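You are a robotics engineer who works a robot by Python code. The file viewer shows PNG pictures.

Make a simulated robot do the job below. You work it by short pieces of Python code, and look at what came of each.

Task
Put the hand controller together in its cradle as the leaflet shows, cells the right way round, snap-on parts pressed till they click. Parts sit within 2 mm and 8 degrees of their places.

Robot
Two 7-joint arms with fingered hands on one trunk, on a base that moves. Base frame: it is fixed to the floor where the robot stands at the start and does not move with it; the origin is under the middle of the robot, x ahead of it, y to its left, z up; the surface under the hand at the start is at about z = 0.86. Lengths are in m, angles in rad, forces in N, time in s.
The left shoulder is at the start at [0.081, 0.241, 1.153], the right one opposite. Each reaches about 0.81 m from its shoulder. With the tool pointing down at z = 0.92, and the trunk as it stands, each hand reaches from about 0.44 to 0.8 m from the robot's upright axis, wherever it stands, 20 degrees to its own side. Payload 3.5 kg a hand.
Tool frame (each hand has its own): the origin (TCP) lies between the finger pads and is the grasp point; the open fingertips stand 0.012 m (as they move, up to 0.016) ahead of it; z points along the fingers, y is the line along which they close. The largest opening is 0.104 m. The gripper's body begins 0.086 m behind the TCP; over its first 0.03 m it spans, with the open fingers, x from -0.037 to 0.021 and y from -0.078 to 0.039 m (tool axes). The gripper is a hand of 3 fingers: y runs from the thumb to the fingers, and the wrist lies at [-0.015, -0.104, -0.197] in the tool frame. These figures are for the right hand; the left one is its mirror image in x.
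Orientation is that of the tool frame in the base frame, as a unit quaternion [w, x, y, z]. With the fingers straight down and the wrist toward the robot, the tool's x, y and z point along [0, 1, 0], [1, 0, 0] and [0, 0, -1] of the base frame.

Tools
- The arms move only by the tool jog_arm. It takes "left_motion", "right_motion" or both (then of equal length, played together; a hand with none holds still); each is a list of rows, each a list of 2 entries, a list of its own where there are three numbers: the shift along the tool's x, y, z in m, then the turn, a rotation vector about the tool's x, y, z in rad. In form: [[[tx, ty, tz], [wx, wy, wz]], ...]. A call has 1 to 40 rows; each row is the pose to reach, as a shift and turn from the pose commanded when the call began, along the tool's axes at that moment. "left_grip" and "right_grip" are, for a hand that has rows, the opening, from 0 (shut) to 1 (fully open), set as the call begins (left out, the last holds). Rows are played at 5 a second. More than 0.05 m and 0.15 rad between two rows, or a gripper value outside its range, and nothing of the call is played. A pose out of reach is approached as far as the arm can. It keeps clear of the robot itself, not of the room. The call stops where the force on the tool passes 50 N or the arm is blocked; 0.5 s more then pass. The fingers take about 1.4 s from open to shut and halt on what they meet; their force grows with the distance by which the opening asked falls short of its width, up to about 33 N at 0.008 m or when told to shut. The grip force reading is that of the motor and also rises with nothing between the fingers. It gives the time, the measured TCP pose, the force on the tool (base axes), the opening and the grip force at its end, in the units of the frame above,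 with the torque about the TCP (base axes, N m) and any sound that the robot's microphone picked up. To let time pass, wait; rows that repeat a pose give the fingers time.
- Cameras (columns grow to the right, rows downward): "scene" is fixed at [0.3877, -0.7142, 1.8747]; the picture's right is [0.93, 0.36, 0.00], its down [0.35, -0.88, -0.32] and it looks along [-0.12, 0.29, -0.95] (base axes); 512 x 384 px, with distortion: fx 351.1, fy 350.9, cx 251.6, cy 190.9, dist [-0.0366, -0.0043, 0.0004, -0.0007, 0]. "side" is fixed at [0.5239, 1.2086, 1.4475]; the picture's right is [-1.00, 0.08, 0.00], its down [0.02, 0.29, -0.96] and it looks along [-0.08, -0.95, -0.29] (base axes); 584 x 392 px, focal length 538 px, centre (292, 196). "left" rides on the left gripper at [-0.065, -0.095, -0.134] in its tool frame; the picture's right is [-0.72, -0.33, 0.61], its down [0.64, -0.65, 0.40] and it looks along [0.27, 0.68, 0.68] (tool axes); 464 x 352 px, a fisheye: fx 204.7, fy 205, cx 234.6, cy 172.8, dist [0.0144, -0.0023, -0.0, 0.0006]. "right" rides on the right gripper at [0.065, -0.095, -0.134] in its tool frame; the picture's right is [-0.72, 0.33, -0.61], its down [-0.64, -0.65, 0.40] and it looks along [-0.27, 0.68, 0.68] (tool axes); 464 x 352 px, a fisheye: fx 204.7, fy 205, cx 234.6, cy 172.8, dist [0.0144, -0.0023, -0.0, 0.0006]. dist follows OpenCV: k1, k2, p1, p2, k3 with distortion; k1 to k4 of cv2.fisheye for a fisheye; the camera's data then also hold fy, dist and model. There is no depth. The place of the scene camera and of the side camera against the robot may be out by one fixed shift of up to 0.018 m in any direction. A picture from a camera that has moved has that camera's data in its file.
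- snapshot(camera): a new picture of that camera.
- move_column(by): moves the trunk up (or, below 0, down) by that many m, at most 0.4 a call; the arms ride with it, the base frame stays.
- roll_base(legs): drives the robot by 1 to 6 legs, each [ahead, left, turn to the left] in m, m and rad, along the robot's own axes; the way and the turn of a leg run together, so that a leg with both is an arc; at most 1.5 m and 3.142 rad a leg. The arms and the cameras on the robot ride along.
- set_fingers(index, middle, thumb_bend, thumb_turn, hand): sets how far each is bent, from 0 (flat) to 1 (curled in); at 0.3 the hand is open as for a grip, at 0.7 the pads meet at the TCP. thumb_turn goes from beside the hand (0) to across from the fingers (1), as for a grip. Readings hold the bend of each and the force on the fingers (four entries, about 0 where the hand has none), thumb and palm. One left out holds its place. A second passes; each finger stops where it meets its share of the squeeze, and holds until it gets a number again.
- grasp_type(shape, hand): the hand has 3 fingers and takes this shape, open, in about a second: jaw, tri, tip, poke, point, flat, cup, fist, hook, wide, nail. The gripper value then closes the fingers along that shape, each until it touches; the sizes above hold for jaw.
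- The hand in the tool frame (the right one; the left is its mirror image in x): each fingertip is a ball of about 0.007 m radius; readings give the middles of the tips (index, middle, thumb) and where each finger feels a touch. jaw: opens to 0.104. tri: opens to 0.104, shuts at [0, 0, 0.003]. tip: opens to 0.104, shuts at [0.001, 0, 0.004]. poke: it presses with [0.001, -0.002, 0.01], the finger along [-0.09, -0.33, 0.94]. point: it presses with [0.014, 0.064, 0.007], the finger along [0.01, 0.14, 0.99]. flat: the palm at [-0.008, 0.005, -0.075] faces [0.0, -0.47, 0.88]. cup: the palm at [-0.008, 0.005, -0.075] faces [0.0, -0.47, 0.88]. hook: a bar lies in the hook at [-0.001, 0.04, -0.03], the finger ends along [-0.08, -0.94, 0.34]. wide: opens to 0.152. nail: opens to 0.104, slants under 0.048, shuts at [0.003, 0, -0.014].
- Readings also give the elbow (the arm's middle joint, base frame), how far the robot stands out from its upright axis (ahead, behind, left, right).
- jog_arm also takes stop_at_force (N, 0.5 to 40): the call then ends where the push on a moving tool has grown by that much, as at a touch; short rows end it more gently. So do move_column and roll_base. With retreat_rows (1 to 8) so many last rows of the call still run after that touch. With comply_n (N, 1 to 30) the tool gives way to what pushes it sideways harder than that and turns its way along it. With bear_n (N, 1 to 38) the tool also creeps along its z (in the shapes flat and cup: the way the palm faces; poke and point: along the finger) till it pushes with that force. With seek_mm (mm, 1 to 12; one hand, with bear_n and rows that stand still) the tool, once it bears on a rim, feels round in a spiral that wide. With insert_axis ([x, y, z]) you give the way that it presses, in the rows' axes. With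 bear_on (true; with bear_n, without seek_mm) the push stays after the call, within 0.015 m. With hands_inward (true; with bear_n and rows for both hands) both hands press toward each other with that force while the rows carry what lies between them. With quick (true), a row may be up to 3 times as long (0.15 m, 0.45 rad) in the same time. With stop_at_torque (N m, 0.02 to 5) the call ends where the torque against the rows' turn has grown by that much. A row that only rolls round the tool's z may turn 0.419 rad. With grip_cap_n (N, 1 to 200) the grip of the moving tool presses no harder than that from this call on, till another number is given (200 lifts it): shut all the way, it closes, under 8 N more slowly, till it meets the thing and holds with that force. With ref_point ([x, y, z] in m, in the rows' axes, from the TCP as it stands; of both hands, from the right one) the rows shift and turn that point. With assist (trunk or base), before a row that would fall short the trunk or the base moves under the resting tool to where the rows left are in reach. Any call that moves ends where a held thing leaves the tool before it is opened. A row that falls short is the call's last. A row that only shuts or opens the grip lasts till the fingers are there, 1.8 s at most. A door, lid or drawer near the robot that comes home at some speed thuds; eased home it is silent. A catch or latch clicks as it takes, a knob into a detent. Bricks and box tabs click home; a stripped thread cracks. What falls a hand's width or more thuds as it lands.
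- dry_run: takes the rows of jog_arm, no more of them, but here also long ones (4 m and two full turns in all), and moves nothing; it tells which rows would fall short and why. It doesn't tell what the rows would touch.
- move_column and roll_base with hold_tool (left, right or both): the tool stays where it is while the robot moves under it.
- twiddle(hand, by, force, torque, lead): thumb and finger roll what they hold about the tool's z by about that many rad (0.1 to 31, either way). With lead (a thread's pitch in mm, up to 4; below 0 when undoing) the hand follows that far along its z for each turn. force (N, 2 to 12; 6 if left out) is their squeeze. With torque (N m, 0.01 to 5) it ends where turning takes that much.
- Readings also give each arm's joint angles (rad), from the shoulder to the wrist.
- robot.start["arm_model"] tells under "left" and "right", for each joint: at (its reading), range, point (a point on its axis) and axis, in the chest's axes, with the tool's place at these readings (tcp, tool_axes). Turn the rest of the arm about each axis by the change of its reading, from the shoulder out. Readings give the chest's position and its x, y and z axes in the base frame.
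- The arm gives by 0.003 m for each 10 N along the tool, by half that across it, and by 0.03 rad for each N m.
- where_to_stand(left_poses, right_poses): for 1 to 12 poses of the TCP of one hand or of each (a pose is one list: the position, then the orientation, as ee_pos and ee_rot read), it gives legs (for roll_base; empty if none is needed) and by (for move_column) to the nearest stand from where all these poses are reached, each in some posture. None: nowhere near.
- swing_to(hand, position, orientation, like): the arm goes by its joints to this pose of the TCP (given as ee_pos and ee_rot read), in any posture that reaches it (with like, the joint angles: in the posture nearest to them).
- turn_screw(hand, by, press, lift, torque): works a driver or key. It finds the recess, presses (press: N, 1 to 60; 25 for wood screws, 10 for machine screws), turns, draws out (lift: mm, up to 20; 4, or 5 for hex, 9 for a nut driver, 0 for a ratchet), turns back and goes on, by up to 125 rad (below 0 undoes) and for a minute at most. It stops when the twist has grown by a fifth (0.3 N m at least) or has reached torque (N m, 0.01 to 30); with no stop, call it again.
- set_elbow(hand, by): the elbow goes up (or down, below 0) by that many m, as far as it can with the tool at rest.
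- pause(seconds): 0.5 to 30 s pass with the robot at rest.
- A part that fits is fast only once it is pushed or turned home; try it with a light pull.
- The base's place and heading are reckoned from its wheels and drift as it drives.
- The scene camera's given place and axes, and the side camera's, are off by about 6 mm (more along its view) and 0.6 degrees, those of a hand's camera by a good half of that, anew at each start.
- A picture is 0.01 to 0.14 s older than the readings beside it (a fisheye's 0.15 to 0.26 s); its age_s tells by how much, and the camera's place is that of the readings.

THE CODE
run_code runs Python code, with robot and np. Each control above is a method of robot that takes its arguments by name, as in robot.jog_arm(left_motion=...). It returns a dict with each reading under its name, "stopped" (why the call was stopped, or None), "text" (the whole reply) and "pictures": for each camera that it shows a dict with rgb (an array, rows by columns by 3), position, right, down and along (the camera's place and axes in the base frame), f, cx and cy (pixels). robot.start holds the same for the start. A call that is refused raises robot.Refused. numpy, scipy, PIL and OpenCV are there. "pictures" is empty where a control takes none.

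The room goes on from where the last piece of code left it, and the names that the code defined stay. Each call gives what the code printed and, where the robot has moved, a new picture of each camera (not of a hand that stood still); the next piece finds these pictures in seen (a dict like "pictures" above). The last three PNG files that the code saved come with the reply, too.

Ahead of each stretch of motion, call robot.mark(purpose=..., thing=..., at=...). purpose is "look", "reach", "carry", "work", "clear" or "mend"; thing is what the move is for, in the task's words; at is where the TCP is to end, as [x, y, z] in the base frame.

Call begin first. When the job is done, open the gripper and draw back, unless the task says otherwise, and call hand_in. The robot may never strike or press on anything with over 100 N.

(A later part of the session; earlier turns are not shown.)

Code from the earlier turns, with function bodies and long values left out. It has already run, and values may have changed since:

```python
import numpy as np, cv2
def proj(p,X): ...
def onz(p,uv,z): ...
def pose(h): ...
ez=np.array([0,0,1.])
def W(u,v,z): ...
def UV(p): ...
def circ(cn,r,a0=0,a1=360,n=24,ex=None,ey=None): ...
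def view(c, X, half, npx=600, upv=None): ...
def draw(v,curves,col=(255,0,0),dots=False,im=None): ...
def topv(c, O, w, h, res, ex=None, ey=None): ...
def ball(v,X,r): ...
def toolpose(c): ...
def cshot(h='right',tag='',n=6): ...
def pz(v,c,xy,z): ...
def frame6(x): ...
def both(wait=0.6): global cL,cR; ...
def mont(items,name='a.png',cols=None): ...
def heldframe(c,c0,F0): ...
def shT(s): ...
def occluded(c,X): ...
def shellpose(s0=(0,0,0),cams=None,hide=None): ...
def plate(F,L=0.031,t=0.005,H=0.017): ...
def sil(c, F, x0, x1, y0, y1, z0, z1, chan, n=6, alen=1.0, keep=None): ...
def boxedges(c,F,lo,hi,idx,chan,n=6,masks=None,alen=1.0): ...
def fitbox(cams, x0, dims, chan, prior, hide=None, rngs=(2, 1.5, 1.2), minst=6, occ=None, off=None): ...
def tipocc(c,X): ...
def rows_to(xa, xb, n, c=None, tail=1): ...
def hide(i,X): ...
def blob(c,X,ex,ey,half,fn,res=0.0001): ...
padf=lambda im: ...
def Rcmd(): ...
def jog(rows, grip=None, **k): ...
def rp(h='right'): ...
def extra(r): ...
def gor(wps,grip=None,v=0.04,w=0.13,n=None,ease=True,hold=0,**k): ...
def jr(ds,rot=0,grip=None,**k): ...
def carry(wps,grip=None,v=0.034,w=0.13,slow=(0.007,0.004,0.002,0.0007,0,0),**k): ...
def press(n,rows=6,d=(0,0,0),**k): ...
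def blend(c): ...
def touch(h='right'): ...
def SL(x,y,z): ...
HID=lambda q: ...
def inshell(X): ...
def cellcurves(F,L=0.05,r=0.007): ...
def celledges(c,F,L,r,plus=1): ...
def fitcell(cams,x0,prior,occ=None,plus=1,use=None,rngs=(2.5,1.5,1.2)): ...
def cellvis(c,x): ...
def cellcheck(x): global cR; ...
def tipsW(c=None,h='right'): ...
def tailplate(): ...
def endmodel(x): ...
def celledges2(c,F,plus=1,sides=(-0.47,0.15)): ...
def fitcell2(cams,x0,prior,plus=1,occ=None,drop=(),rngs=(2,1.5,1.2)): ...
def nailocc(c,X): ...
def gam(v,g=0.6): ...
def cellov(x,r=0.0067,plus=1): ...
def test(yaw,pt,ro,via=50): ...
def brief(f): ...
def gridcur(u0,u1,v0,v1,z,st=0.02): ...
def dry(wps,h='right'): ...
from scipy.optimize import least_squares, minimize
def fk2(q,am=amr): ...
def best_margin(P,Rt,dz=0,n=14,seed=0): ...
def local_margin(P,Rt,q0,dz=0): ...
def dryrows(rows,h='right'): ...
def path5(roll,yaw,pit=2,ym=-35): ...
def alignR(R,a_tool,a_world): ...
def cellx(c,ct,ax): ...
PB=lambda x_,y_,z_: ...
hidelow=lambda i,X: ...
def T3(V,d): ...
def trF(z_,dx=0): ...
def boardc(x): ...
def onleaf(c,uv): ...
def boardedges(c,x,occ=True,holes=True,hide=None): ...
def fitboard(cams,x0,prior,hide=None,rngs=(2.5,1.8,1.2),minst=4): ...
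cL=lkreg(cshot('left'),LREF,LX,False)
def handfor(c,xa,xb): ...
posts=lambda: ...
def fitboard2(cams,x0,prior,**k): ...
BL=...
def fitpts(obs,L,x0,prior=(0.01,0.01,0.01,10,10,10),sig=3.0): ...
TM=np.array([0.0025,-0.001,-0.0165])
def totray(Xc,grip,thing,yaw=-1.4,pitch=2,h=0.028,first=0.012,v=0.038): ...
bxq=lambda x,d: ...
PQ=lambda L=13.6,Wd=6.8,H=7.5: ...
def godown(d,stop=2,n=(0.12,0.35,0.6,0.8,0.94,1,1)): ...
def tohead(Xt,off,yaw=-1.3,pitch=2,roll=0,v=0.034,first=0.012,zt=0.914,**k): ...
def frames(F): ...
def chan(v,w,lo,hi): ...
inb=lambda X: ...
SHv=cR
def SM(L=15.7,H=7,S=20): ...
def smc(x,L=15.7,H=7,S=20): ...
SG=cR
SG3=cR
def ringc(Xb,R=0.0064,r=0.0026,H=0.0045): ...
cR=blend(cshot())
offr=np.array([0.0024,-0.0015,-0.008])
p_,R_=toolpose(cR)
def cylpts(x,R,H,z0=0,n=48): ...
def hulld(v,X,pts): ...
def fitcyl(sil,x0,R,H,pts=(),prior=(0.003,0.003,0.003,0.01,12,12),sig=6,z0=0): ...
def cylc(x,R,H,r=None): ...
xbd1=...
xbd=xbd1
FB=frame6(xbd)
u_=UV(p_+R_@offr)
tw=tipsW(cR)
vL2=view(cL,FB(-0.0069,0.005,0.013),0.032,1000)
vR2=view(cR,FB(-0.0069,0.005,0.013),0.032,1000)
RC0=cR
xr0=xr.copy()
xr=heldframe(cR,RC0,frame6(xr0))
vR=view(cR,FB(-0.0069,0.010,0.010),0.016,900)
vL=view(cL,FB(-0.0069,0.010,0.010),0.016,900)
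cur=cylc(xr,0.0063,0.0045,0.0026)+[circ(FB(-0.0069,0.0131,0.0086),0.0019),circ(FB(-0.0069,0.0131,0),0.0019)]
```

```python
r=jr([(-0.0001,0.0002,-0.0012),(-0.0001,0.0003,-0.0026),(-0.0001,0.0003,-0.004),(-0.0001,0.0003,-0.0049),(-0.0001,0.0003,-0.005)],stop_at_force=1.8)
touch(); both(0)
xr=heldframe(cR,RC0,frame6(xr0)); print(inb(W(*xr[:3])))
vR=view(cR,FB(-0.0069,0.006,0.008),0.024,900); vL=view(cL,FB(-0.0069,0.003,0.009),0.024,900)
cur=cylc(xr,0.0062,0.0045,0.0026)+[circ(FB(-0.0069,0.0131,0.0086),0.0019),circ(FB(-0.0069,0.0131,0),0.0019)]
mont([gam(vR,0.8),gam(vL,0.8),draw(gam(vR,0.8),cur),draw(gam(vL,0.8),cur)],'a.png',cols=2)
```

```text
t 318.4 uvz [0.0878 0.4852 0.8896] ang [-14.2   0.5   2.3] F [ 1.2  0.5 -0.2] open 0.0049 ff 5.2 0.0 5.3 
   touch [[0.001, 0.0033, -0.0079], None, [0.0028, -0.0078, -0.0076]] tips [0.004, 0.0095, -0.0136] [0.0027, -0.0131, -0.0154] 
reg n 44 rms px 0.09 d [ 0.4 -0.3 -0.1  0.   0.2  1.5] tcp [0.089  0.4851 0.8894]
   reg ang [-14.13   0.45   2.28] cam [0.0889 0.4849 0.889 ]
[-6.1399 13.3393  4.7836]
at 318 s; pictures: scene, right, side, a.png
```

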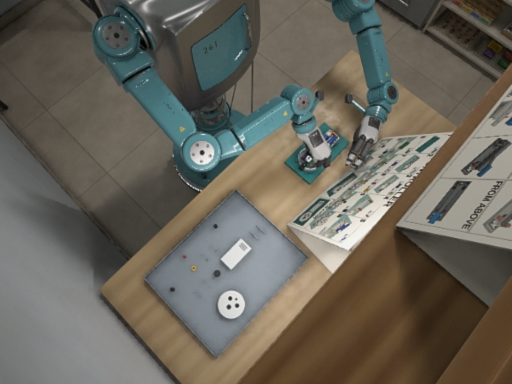

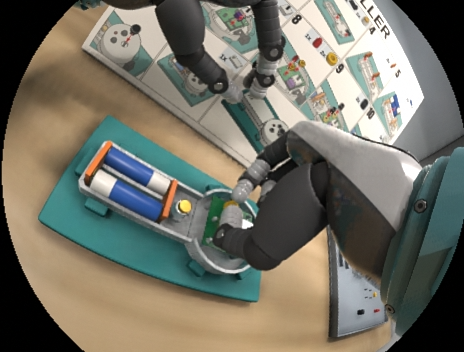

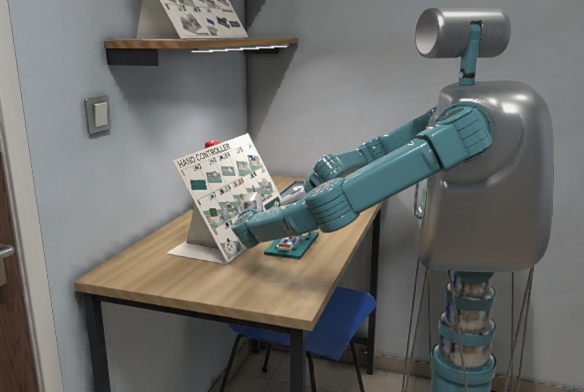

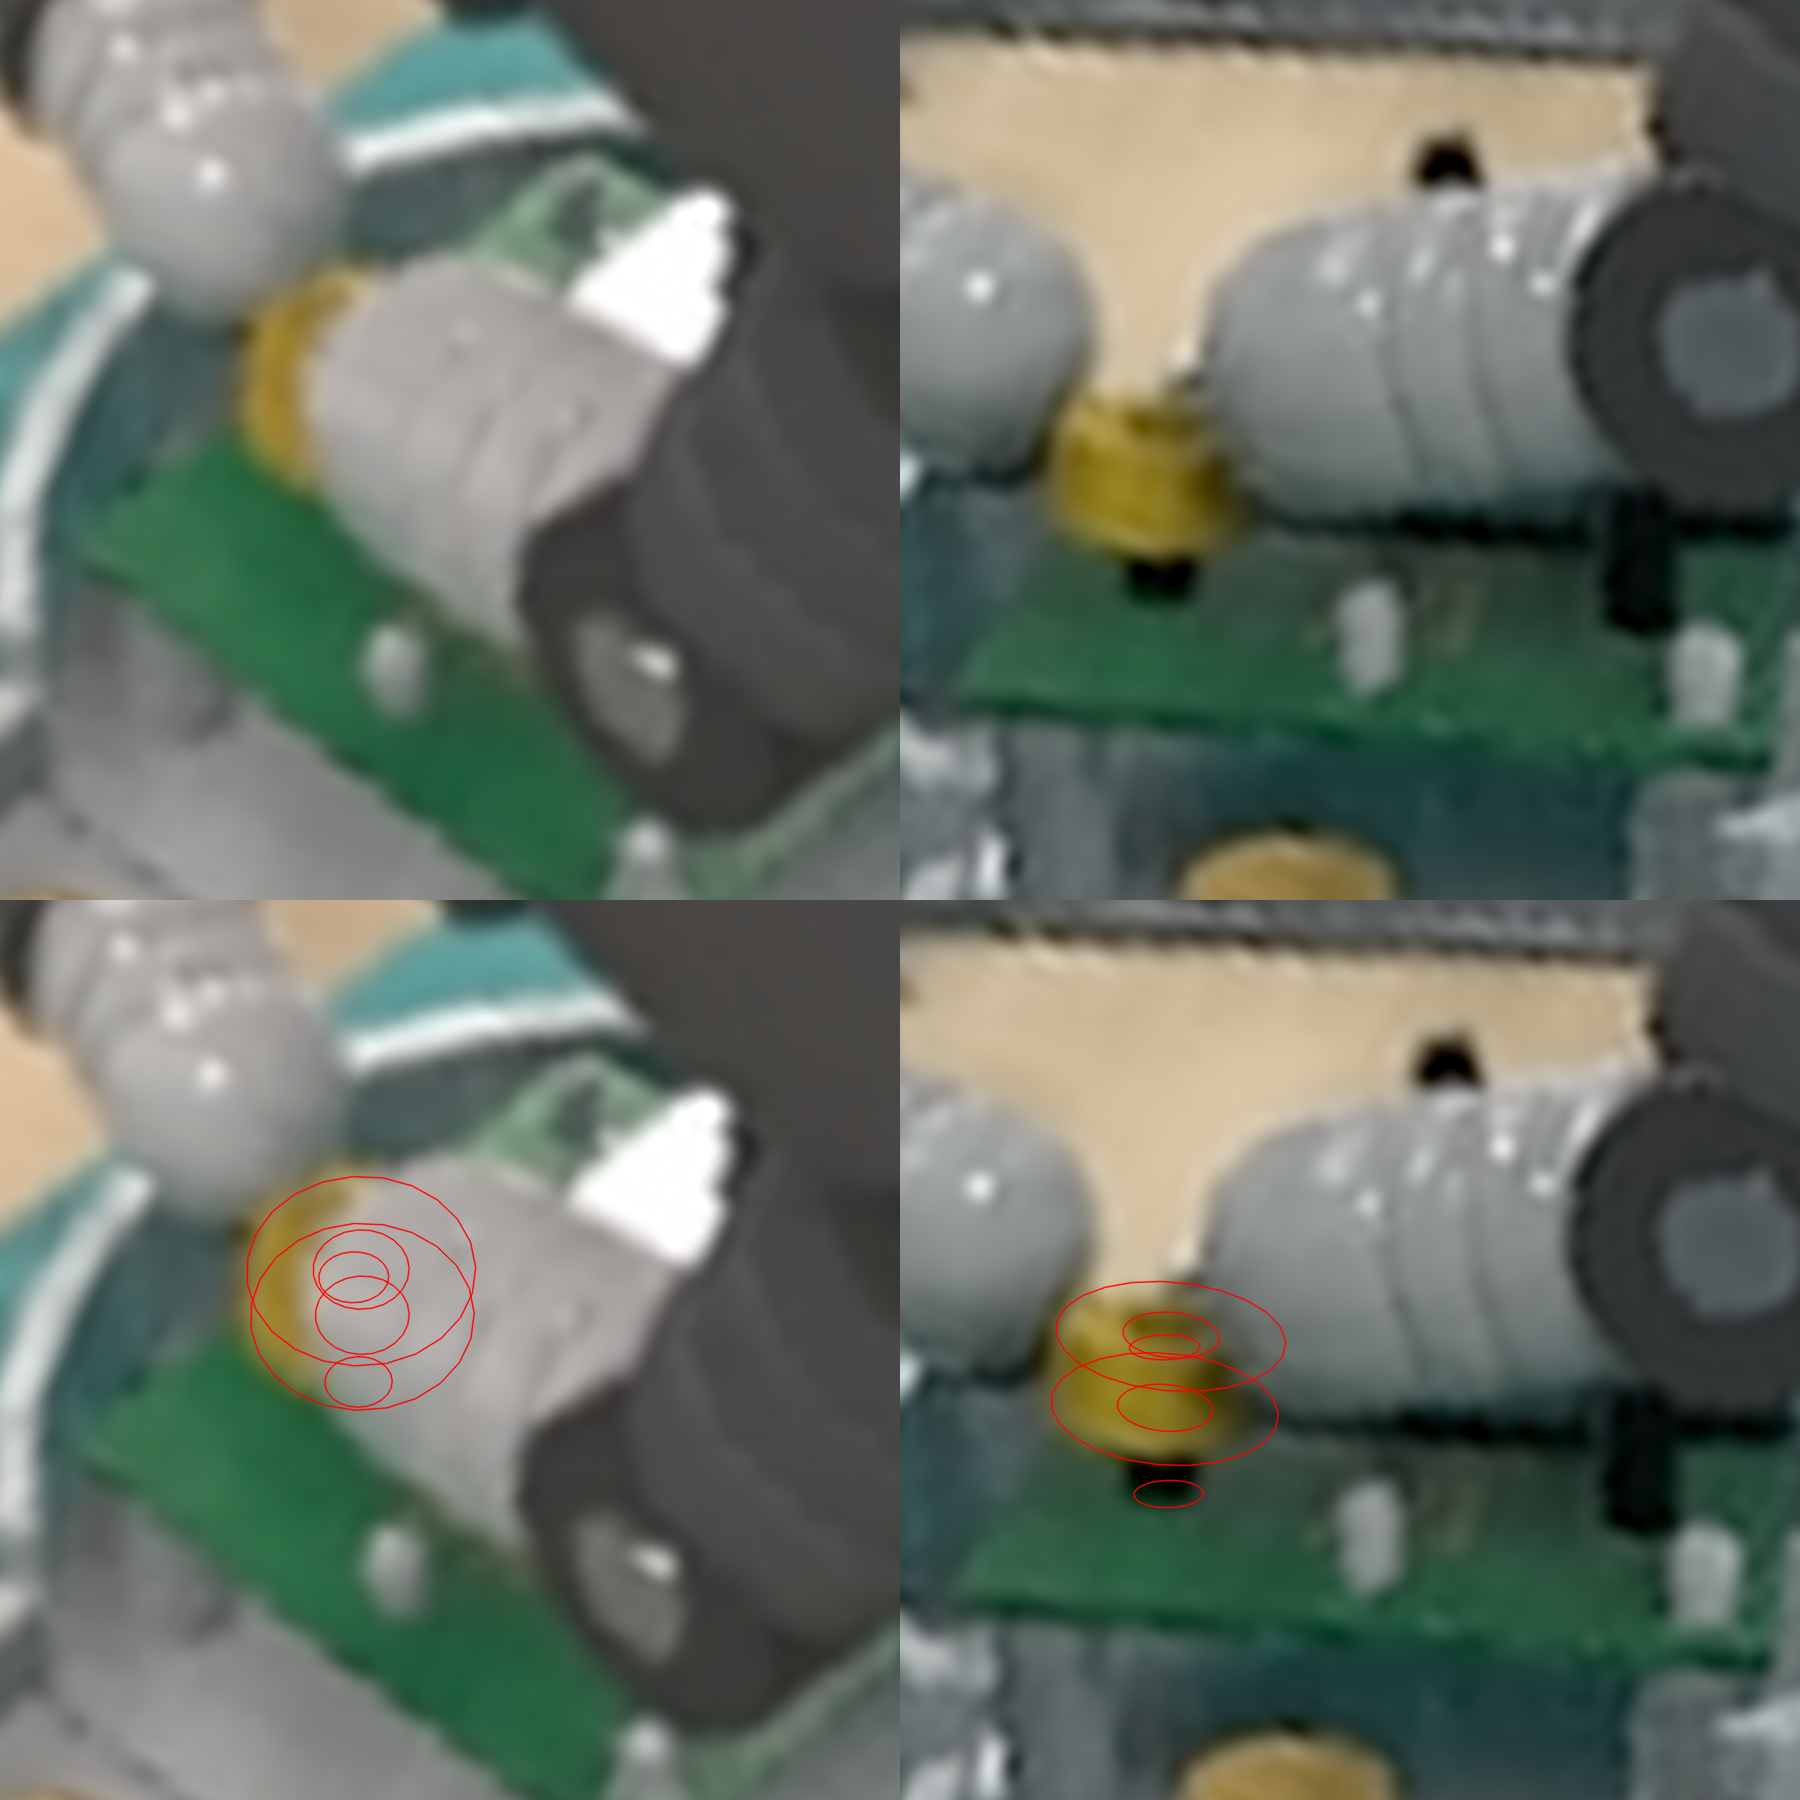

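```python
robot.mark(purpose='clear',thing='yellow ring',at=[float(a) for a in pose('right')[0]+ez*0.016])
r=jr([(0,0,0),(0,0,0),(0,0,0.002),(0,0,0.007),(0,0,0.013),(0,0,0.016),(0,0,0.016)],grip=0.13)
both(0)
u_=UV(FB(-0.0069,0.0131,0)); xrs=np.array([*u_,0,0,0])
vR=view(cR,FB(-0.0069,0.006,0.004),0.022,900); vL=view(cL,FB(-0.0069,0.006,0.005),0.022,900)
cur=cylc(xrs,0.0062,0.0045)+[circ(FB(-0.0069,0.0131,0.0086),0.0019)]
mont([gam(vR,0.8),gam(vL,0.8),draw(gam(vR,0.8),cur),draw(gam(vL,0.8),cur)],'a.png',cols=2)
```

```text
t 320.6 uvz [0.0904 0.4842 0.9058] ang [-14.2   0.5   2.3] F [-0.8 -1.   0.6] open 0.0138 ff 0.0 0.1 0.1 
reg n 41 rms px 0.12 d [-1.3  0.3 -0.2 -0.6  0.1  0.6] tcp [0.0893 0.4853 0.9044]
   reg ang [-14.08   0.49   2.3 ] cam [0.0902 0.4859 0.9052]
at 321 s; pictures: scene, right, side, a.png
```

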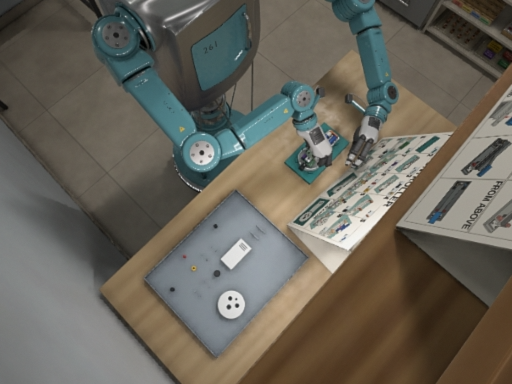

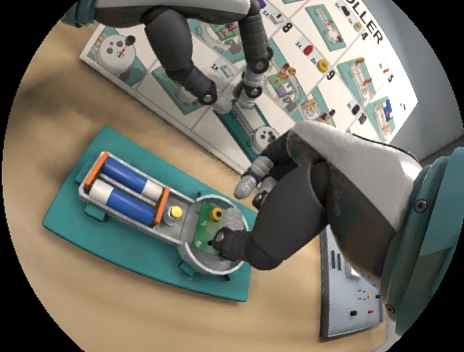

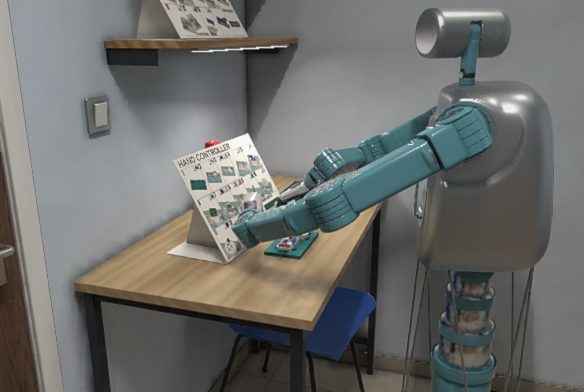

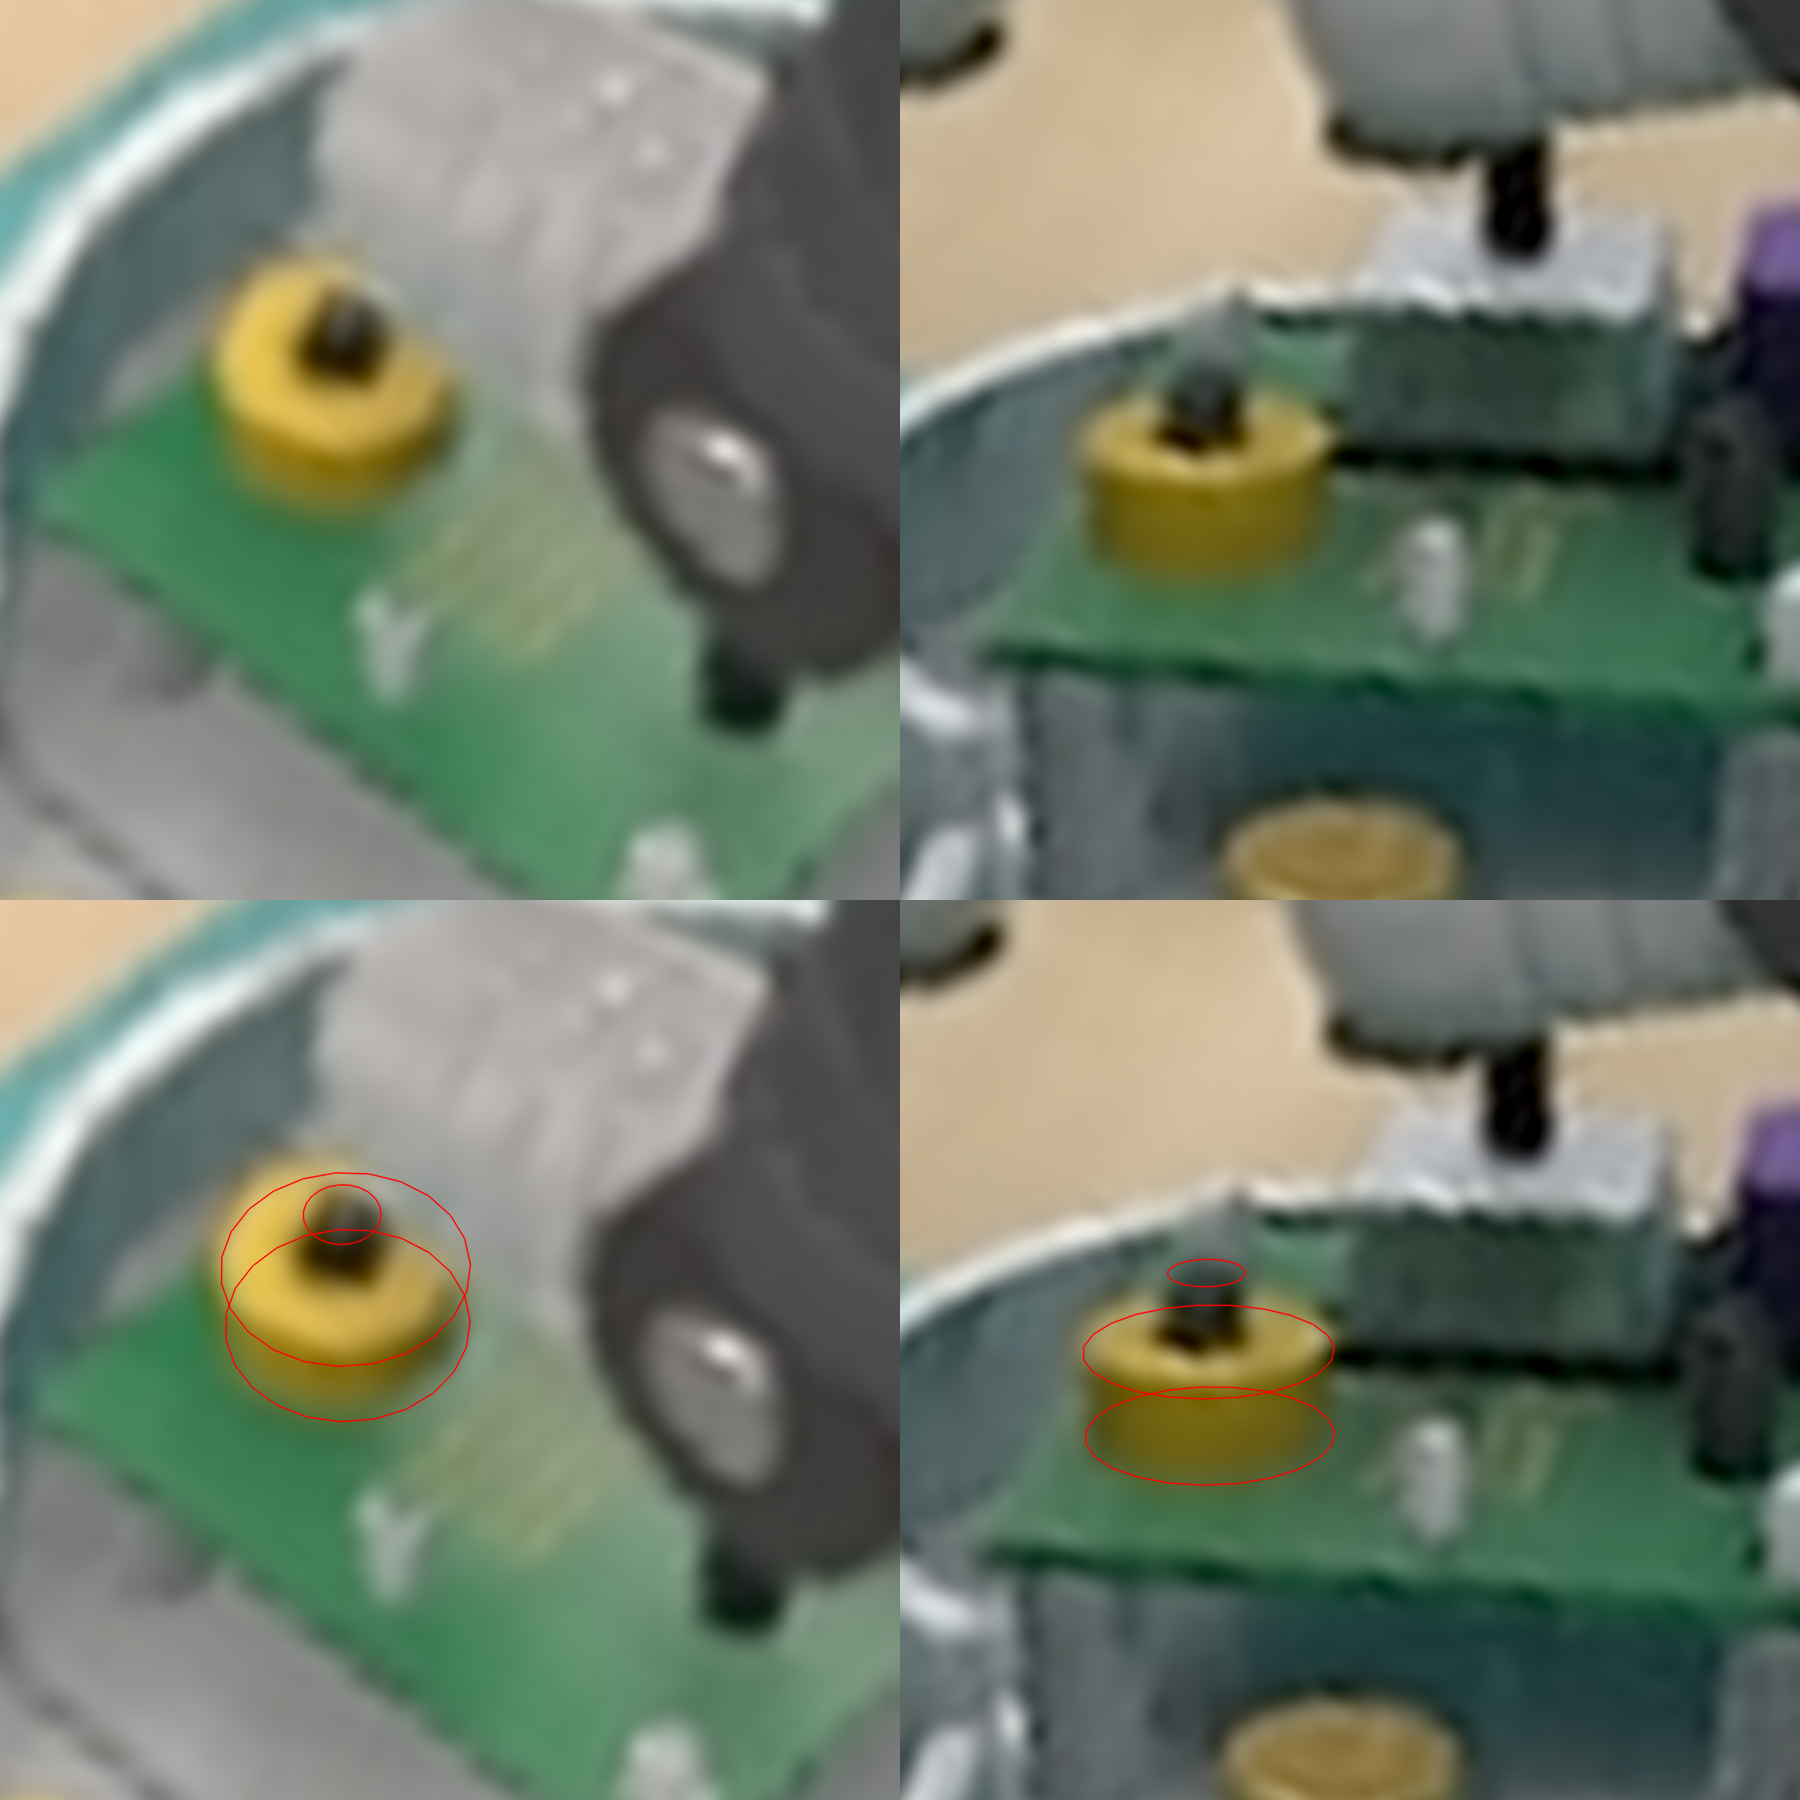

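```python
print(brief(topv))
tv=topv(SG3,W(0.56,0.50,0.870),0.26,0.26,0.00026)
a=tv if isinstance(tv,np.ndarray) else tv['rgb']
a=np.ascontiguousarray(np.clip(a,0,255).astype(np.uint8))
for u in np.arange(0.44,0.69,0.02):
    x=int((u-0.43)/0.00026); cv2.line(a,(x,0),(x,12),(255,0,0),1); cv2.putText(a,'%.2f'%u,(x-15,25),0,0.4,(255,0,0))
for v_ in np.arange(0.38,0.63,0.02):
    y=int((0.63-v_)/0.00026); cv2.line(a,(0,y),(12,y),(255,0,0),1); cv2.putText(a,'%.2f'%v_,(14,y+4),0,0.4,(255,0,0))
mont([a],'a.png')
for c_,px in [(SG3,(96,206)),(SHv,(94,210.5)),(SG,(100.5,197))]:
    print(UV(onz(c_,np.array(px,float),0.8722)).round(4))
```

```text
ex pop_jump_if_not_none:to L1 eu jump_forward:to L2 ex =ex, ey; pop_jump_if_not_none:to L3 ev unary_negative jump_forward:to L4 ey =ey; rect + NULL c, O ex, ey w, h res cv2 INTER_LANCZOS4 (8) =im; np cross + NULL|self ex, ey (2) =al, O; c 'position' [] - =d, d; al @ =D; dict + NULL im, c 'position' [] ex, ey al, D res / im shape 1 [] 1 - 2 / d, ex @ res / - im shape 0 [] 1 - 2 / d, ey @ res / - c ('rgb', 'position', 'right', ' (9) RET;
[0.5615 0.4403 0.8722]
[0.5606 0.4416 0.8722]
[0.561  0.4396 0.8722]
at 321 s; pictures: a.png
```

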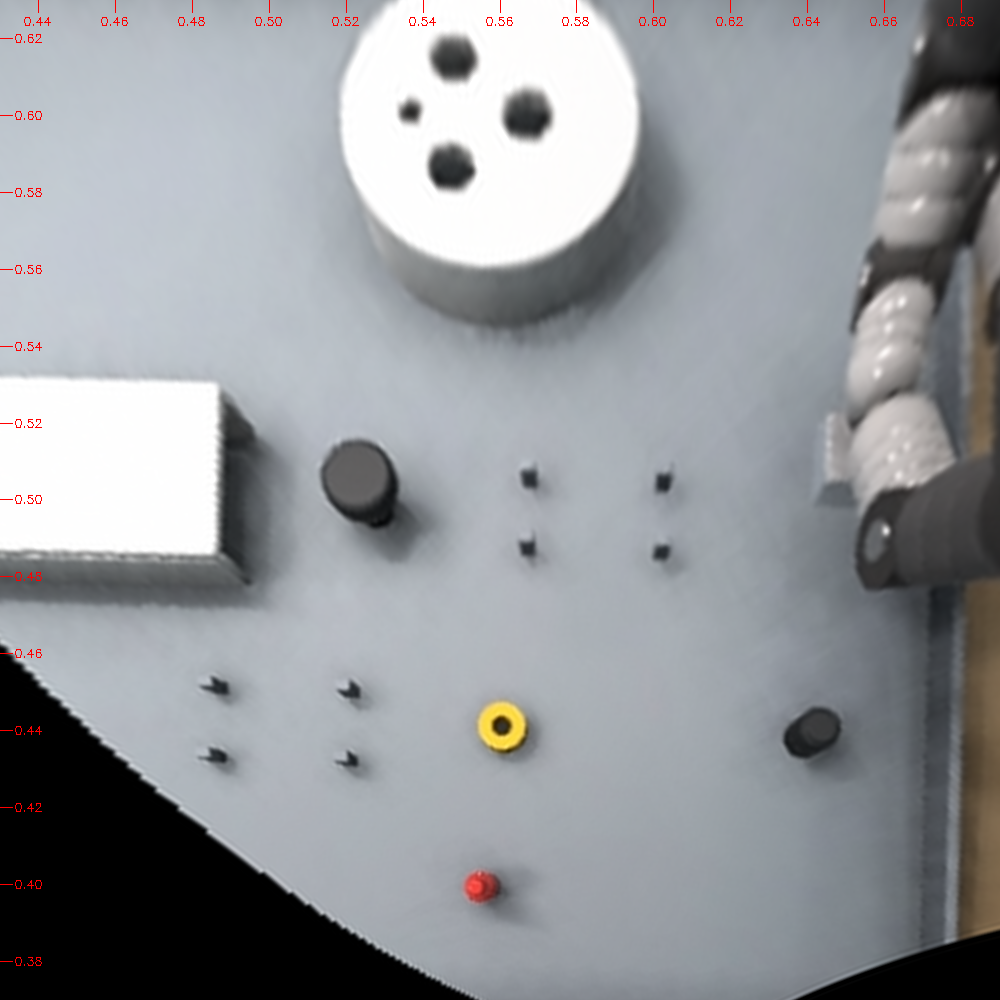

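```python
XR2=W(0.5605,0.4392,0.8747)
r=totray(XR2,0.2,'yellow ring',yaw=25,pitch=2,h=0.024,first=0.006)
cR=blend(cshot()); RH2=cR
tw=tipsW(cR); print([UV(t).round(4) for t in tw]); p_,R_=toolpose(cR); print(UV(p_+R_@TM))
v=view(cR,W(0.5605,0.438,0.878),0.04,1000)
mont([gam(v,0.9)],'a.png')
```

```text
t 325.0 uvz [0.5606 0.4421 0.8819] ang [24.7 -0.6  1.8] F [-0.6  0.9  0.5] open 0.0206 ff 0.1 0.0 0.1 
[array([0.5505, 0.4555, 0.899 ]), array([0.5706, 0.4397, 0.9311]), array([0.5668, 0.4245, 0.8989])]
[0.5594 0.4396 0.899 ]
at 325 s; pictures: scene, right, side, a.png
```

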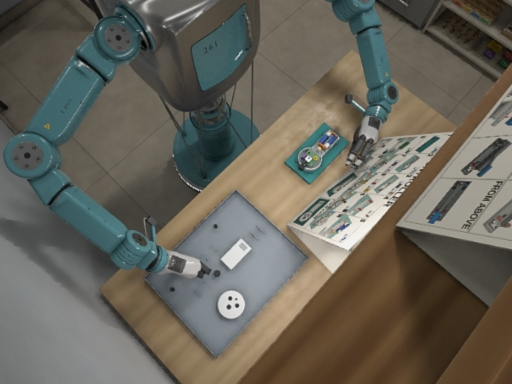

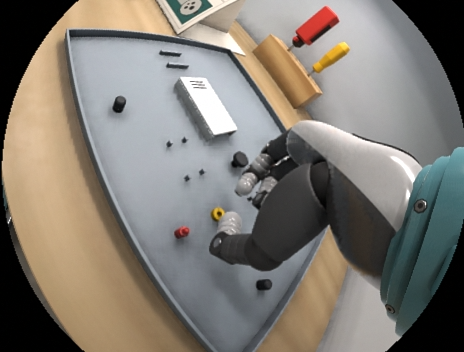

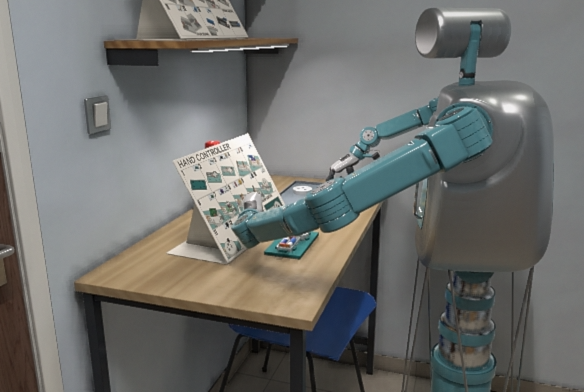

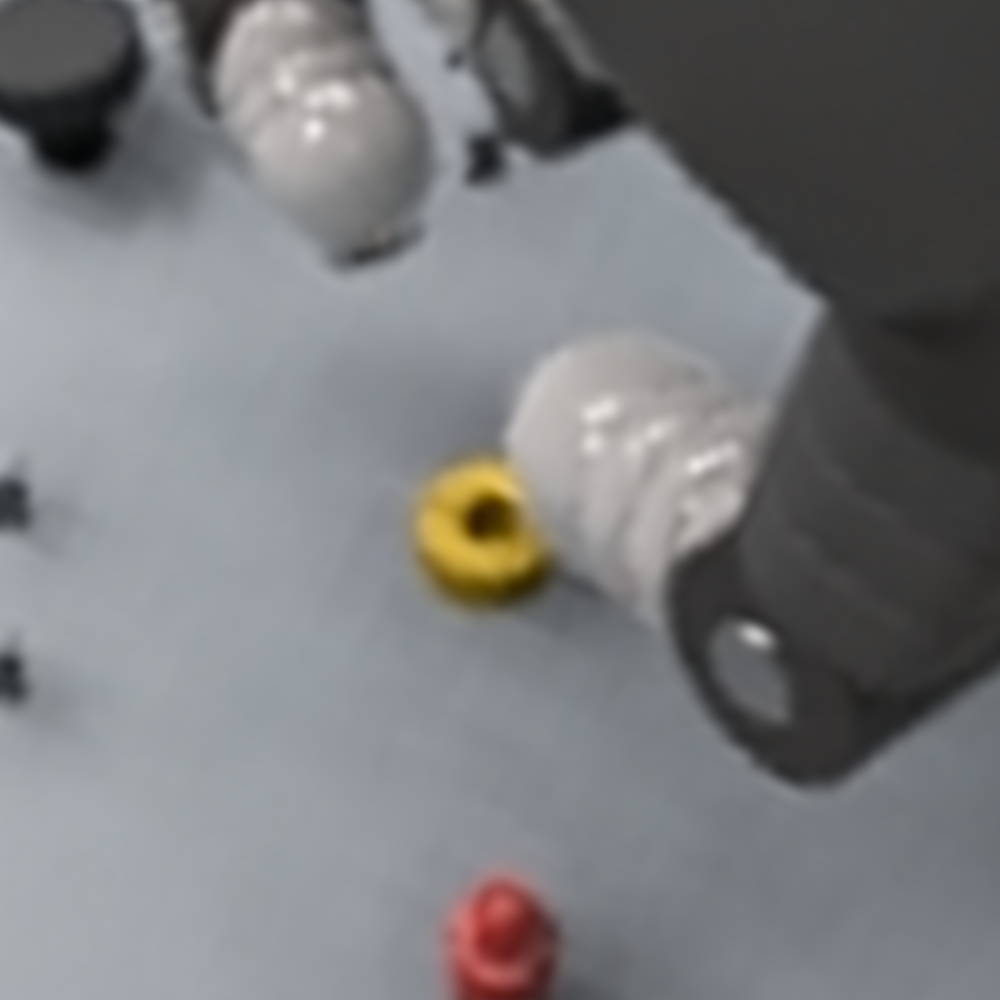

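```python
ur=pz(v,cR,(489,519),0.8677+0.0047); print(ur); Xr=W(*ur)
um=UV(p_+R_@np.array([0.0028,-0.001,-0.0165])); d=[ur[0]-um[0]+0.0002,ur[1]-um[1]+0.0003,0.8744-um[2]]; print(d)
r=godown(d)
touch()
cR=blend(cshot()); RG1b=cR
tw=tipsW(cR); print([UV(t).round(4) for t in tw]); p_,R_=toolpose(cR); print(UV(p_+R_@TM))
v=view(cR,Xr,0.025,1000)
mont([draw(gam(v,0.9),ringc(Xr-ez*0.0047,H=0.0047)+[ball(v,t,0.007) for t in (tw[0],tw[2])])],'a.png')
```

```text
[0.56   0.4407 0.8724]
[np.float64(0.0010993590967562027), np.float64(0.0014921594380280841), np.float64(-0.024599374891783876)]
t 326.6 uvz [0.5622 0.4435 0.8583] ang [24.7 -0.6  2. ] F [-0.3  0.1  0.9] open 0.021 ff 0.0 0.1 1.3 
   touch [None, None, [0.0015, -0.0192, -0.0068]] tips [0.0039, 0.0171, -0.0139] [0.0021, -0.0178, -0.015] 
[array([0.5518, 0.4576, 0.8749]), array([0.5718, 0.4418, 0.9069]), array([0.568 , 0.4267, 0.8747])]
[0.5606 0.4418 0.8748]
at 327 s; pictures: scene, right, side, a.png
```

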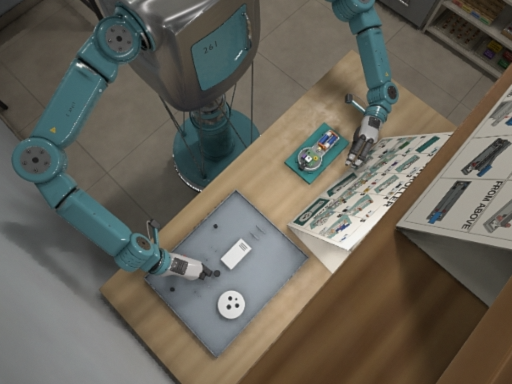

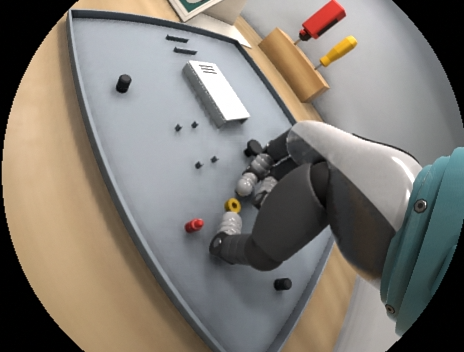

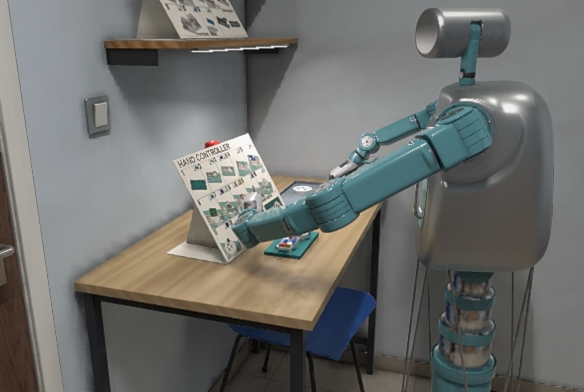

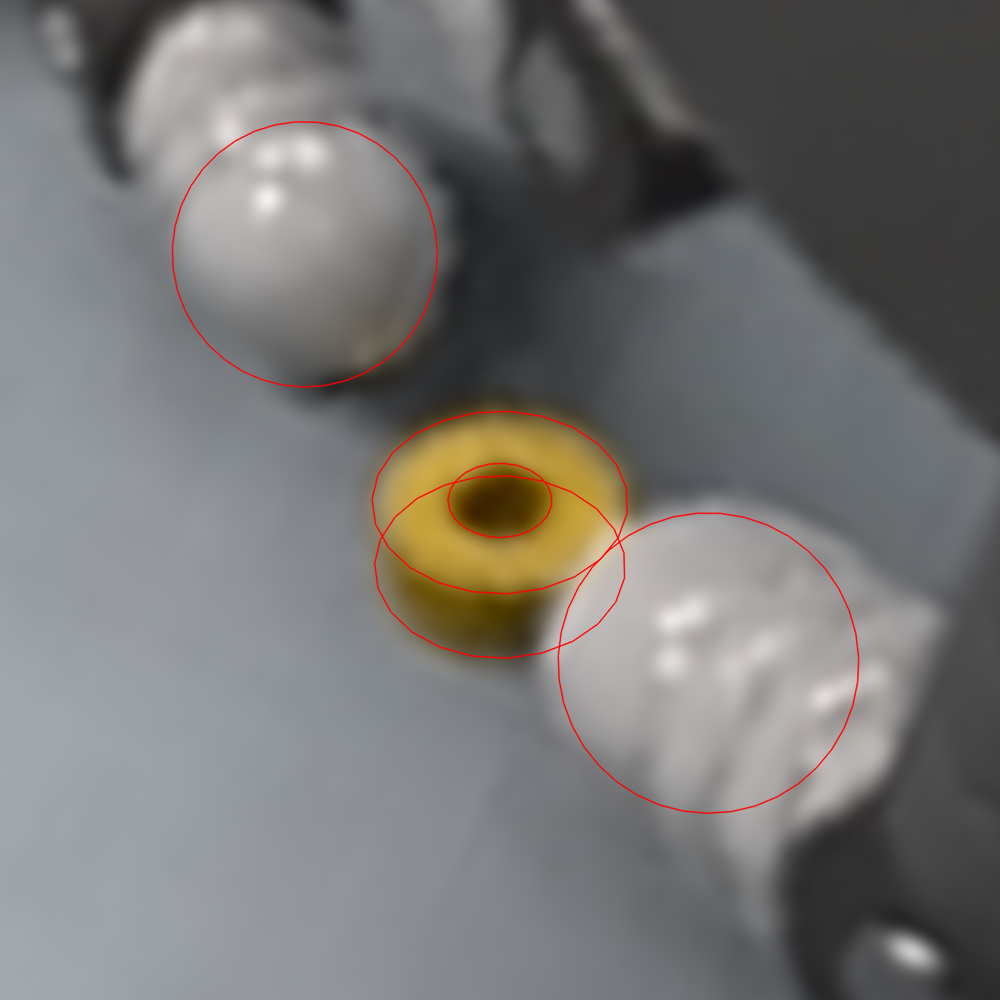

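```python
r=press(2,rows=5,grip=0.03,grip_cap_n=5)
touch()
robot.mark(purpose='carry',thing='yellow ring',at=[float(a) for a in FB(-0.0069,-0.0131,-0.004)])
r=jr([(0,0,0.002),(0,0,0.006),(0,0,0.012),(0,0,0.019),(0,0,0.024),(0,0,0.026),(0,0,0.026)])
touch()
cR=blend(cshot()); RG3b=cR
tw=tipsW(cR); p_,R_=toolpose(cR); Xm=p_+R_@TM; print(UV(Xm))
v=view(cR,Xm-ez*0.003,0.018,900)
offr=np.array([0.0024,-0.0015,-0.008])
mont([draw(gam(v,0.9),ringc(p_+R_@offr))],'a.png')
```

```text
t 328.6 uvz [0.5612 0.4433 0.8573] ang [24.7 -0.6  1.8] F [-1.4 -0.9  2.7] open 0.0073 ff 4.1 0.0 4.6 
   touch [[0.0027, 0.0047, -0.0109], None, [0.0025, -0.0069, -0.0121]] tips [0.0032, 0.0088, -0.0137] [0.0027, -0.0132, -0.0155] 
t 330.1 uvz [0.562  0.4431 0.8835] ang [24.7 -0.6  2. ] F [ 0.2 -0.7 -0.1] open 0.0072 ff 3.1 0.0 2.9 
   touch [[0.0025, 0.0035, -0.0098], None, [0.002, -0.007, -0.0124]] tips [0.0032, 0.0088, -0.0137] [0.0022, -0.0113, -0.0159] 
[0.5605 0.4408 0.8999]
at 330 s; pictures: scene, right, side, a.png
```

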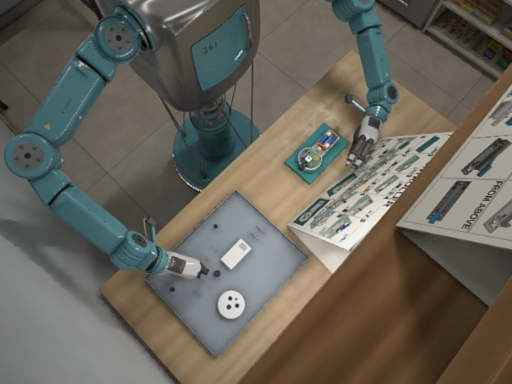

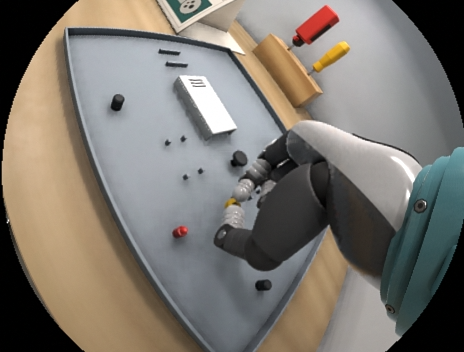

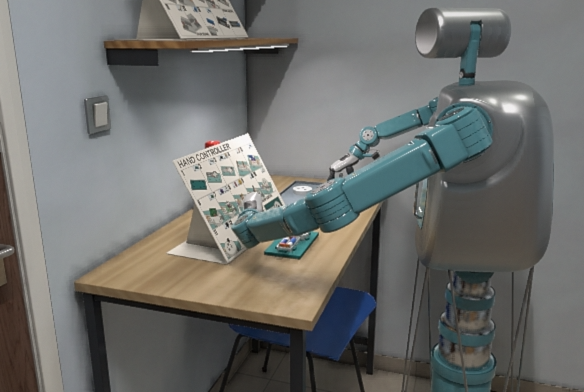

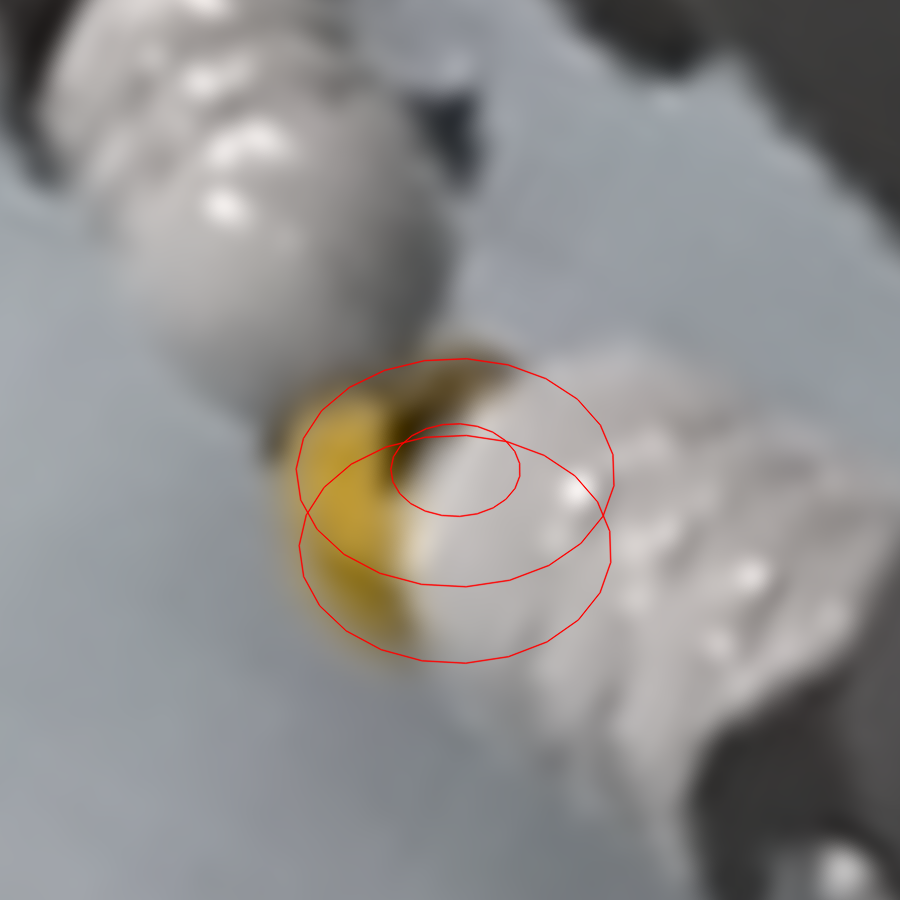

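```python
offr=np.array([0.0028,-0.0013,-0.0072])
r=tohead(FB(-0.0069,-0.0135,0.0125),offr,yaw=7,pitch=0.5,first=0.008,v=0.034,zt=0.917)
touch(); both(0)
p_,R_=toolpose(cR); print(inb(p_+R_@offr))
vR=view(cR,FB(-0.0069,-0.010,0.009),0.02,900); vL=view(cL,FB(-0.0069,-0.010,0.010),0.02,900)
cur=ringc(p_+R_@offr,H=0.0048)+[circ(FB(-0.0069,-0.0131,0.0086),0.0019),circ(FB(-0.0069,-0.0131,0),0.0019)]
mont([gam(vR,0.8),gam(vL,0.8),draw(gam(vR,0.8),cur),draw(gam(vL,0.8),cur)],'a.png',cols=2)
```

```text
t 334.8 uvz [0.0873 0.4576 0.893 ] ang [ 7.1 -0.2  0.1] F [ 0.1 -0.6 -0.1] open 0.0067 ff 2.7 0.1 2.8 
   touch [[0.0021, 0.003, -0.0086], None, [0.0004, -0.0076, -0.0086]] tips [0.0032, 0.0088, -0.0137] [0.0022, -0.0113, -0.0159] 
reg n 51 rms px 0.15 d [ 0.7  0.7  1.2  3.7 -3.7 -4.9] tcp [0.0868 0.459  0.8937]
   reg ang [ 7.44 -0.25  0.06] cam [0.0863 0.4581 0.8945]
[ -7.9194 -12.8412  10.6901]
at 335 s; pictures: scene, right, side, a.png
```

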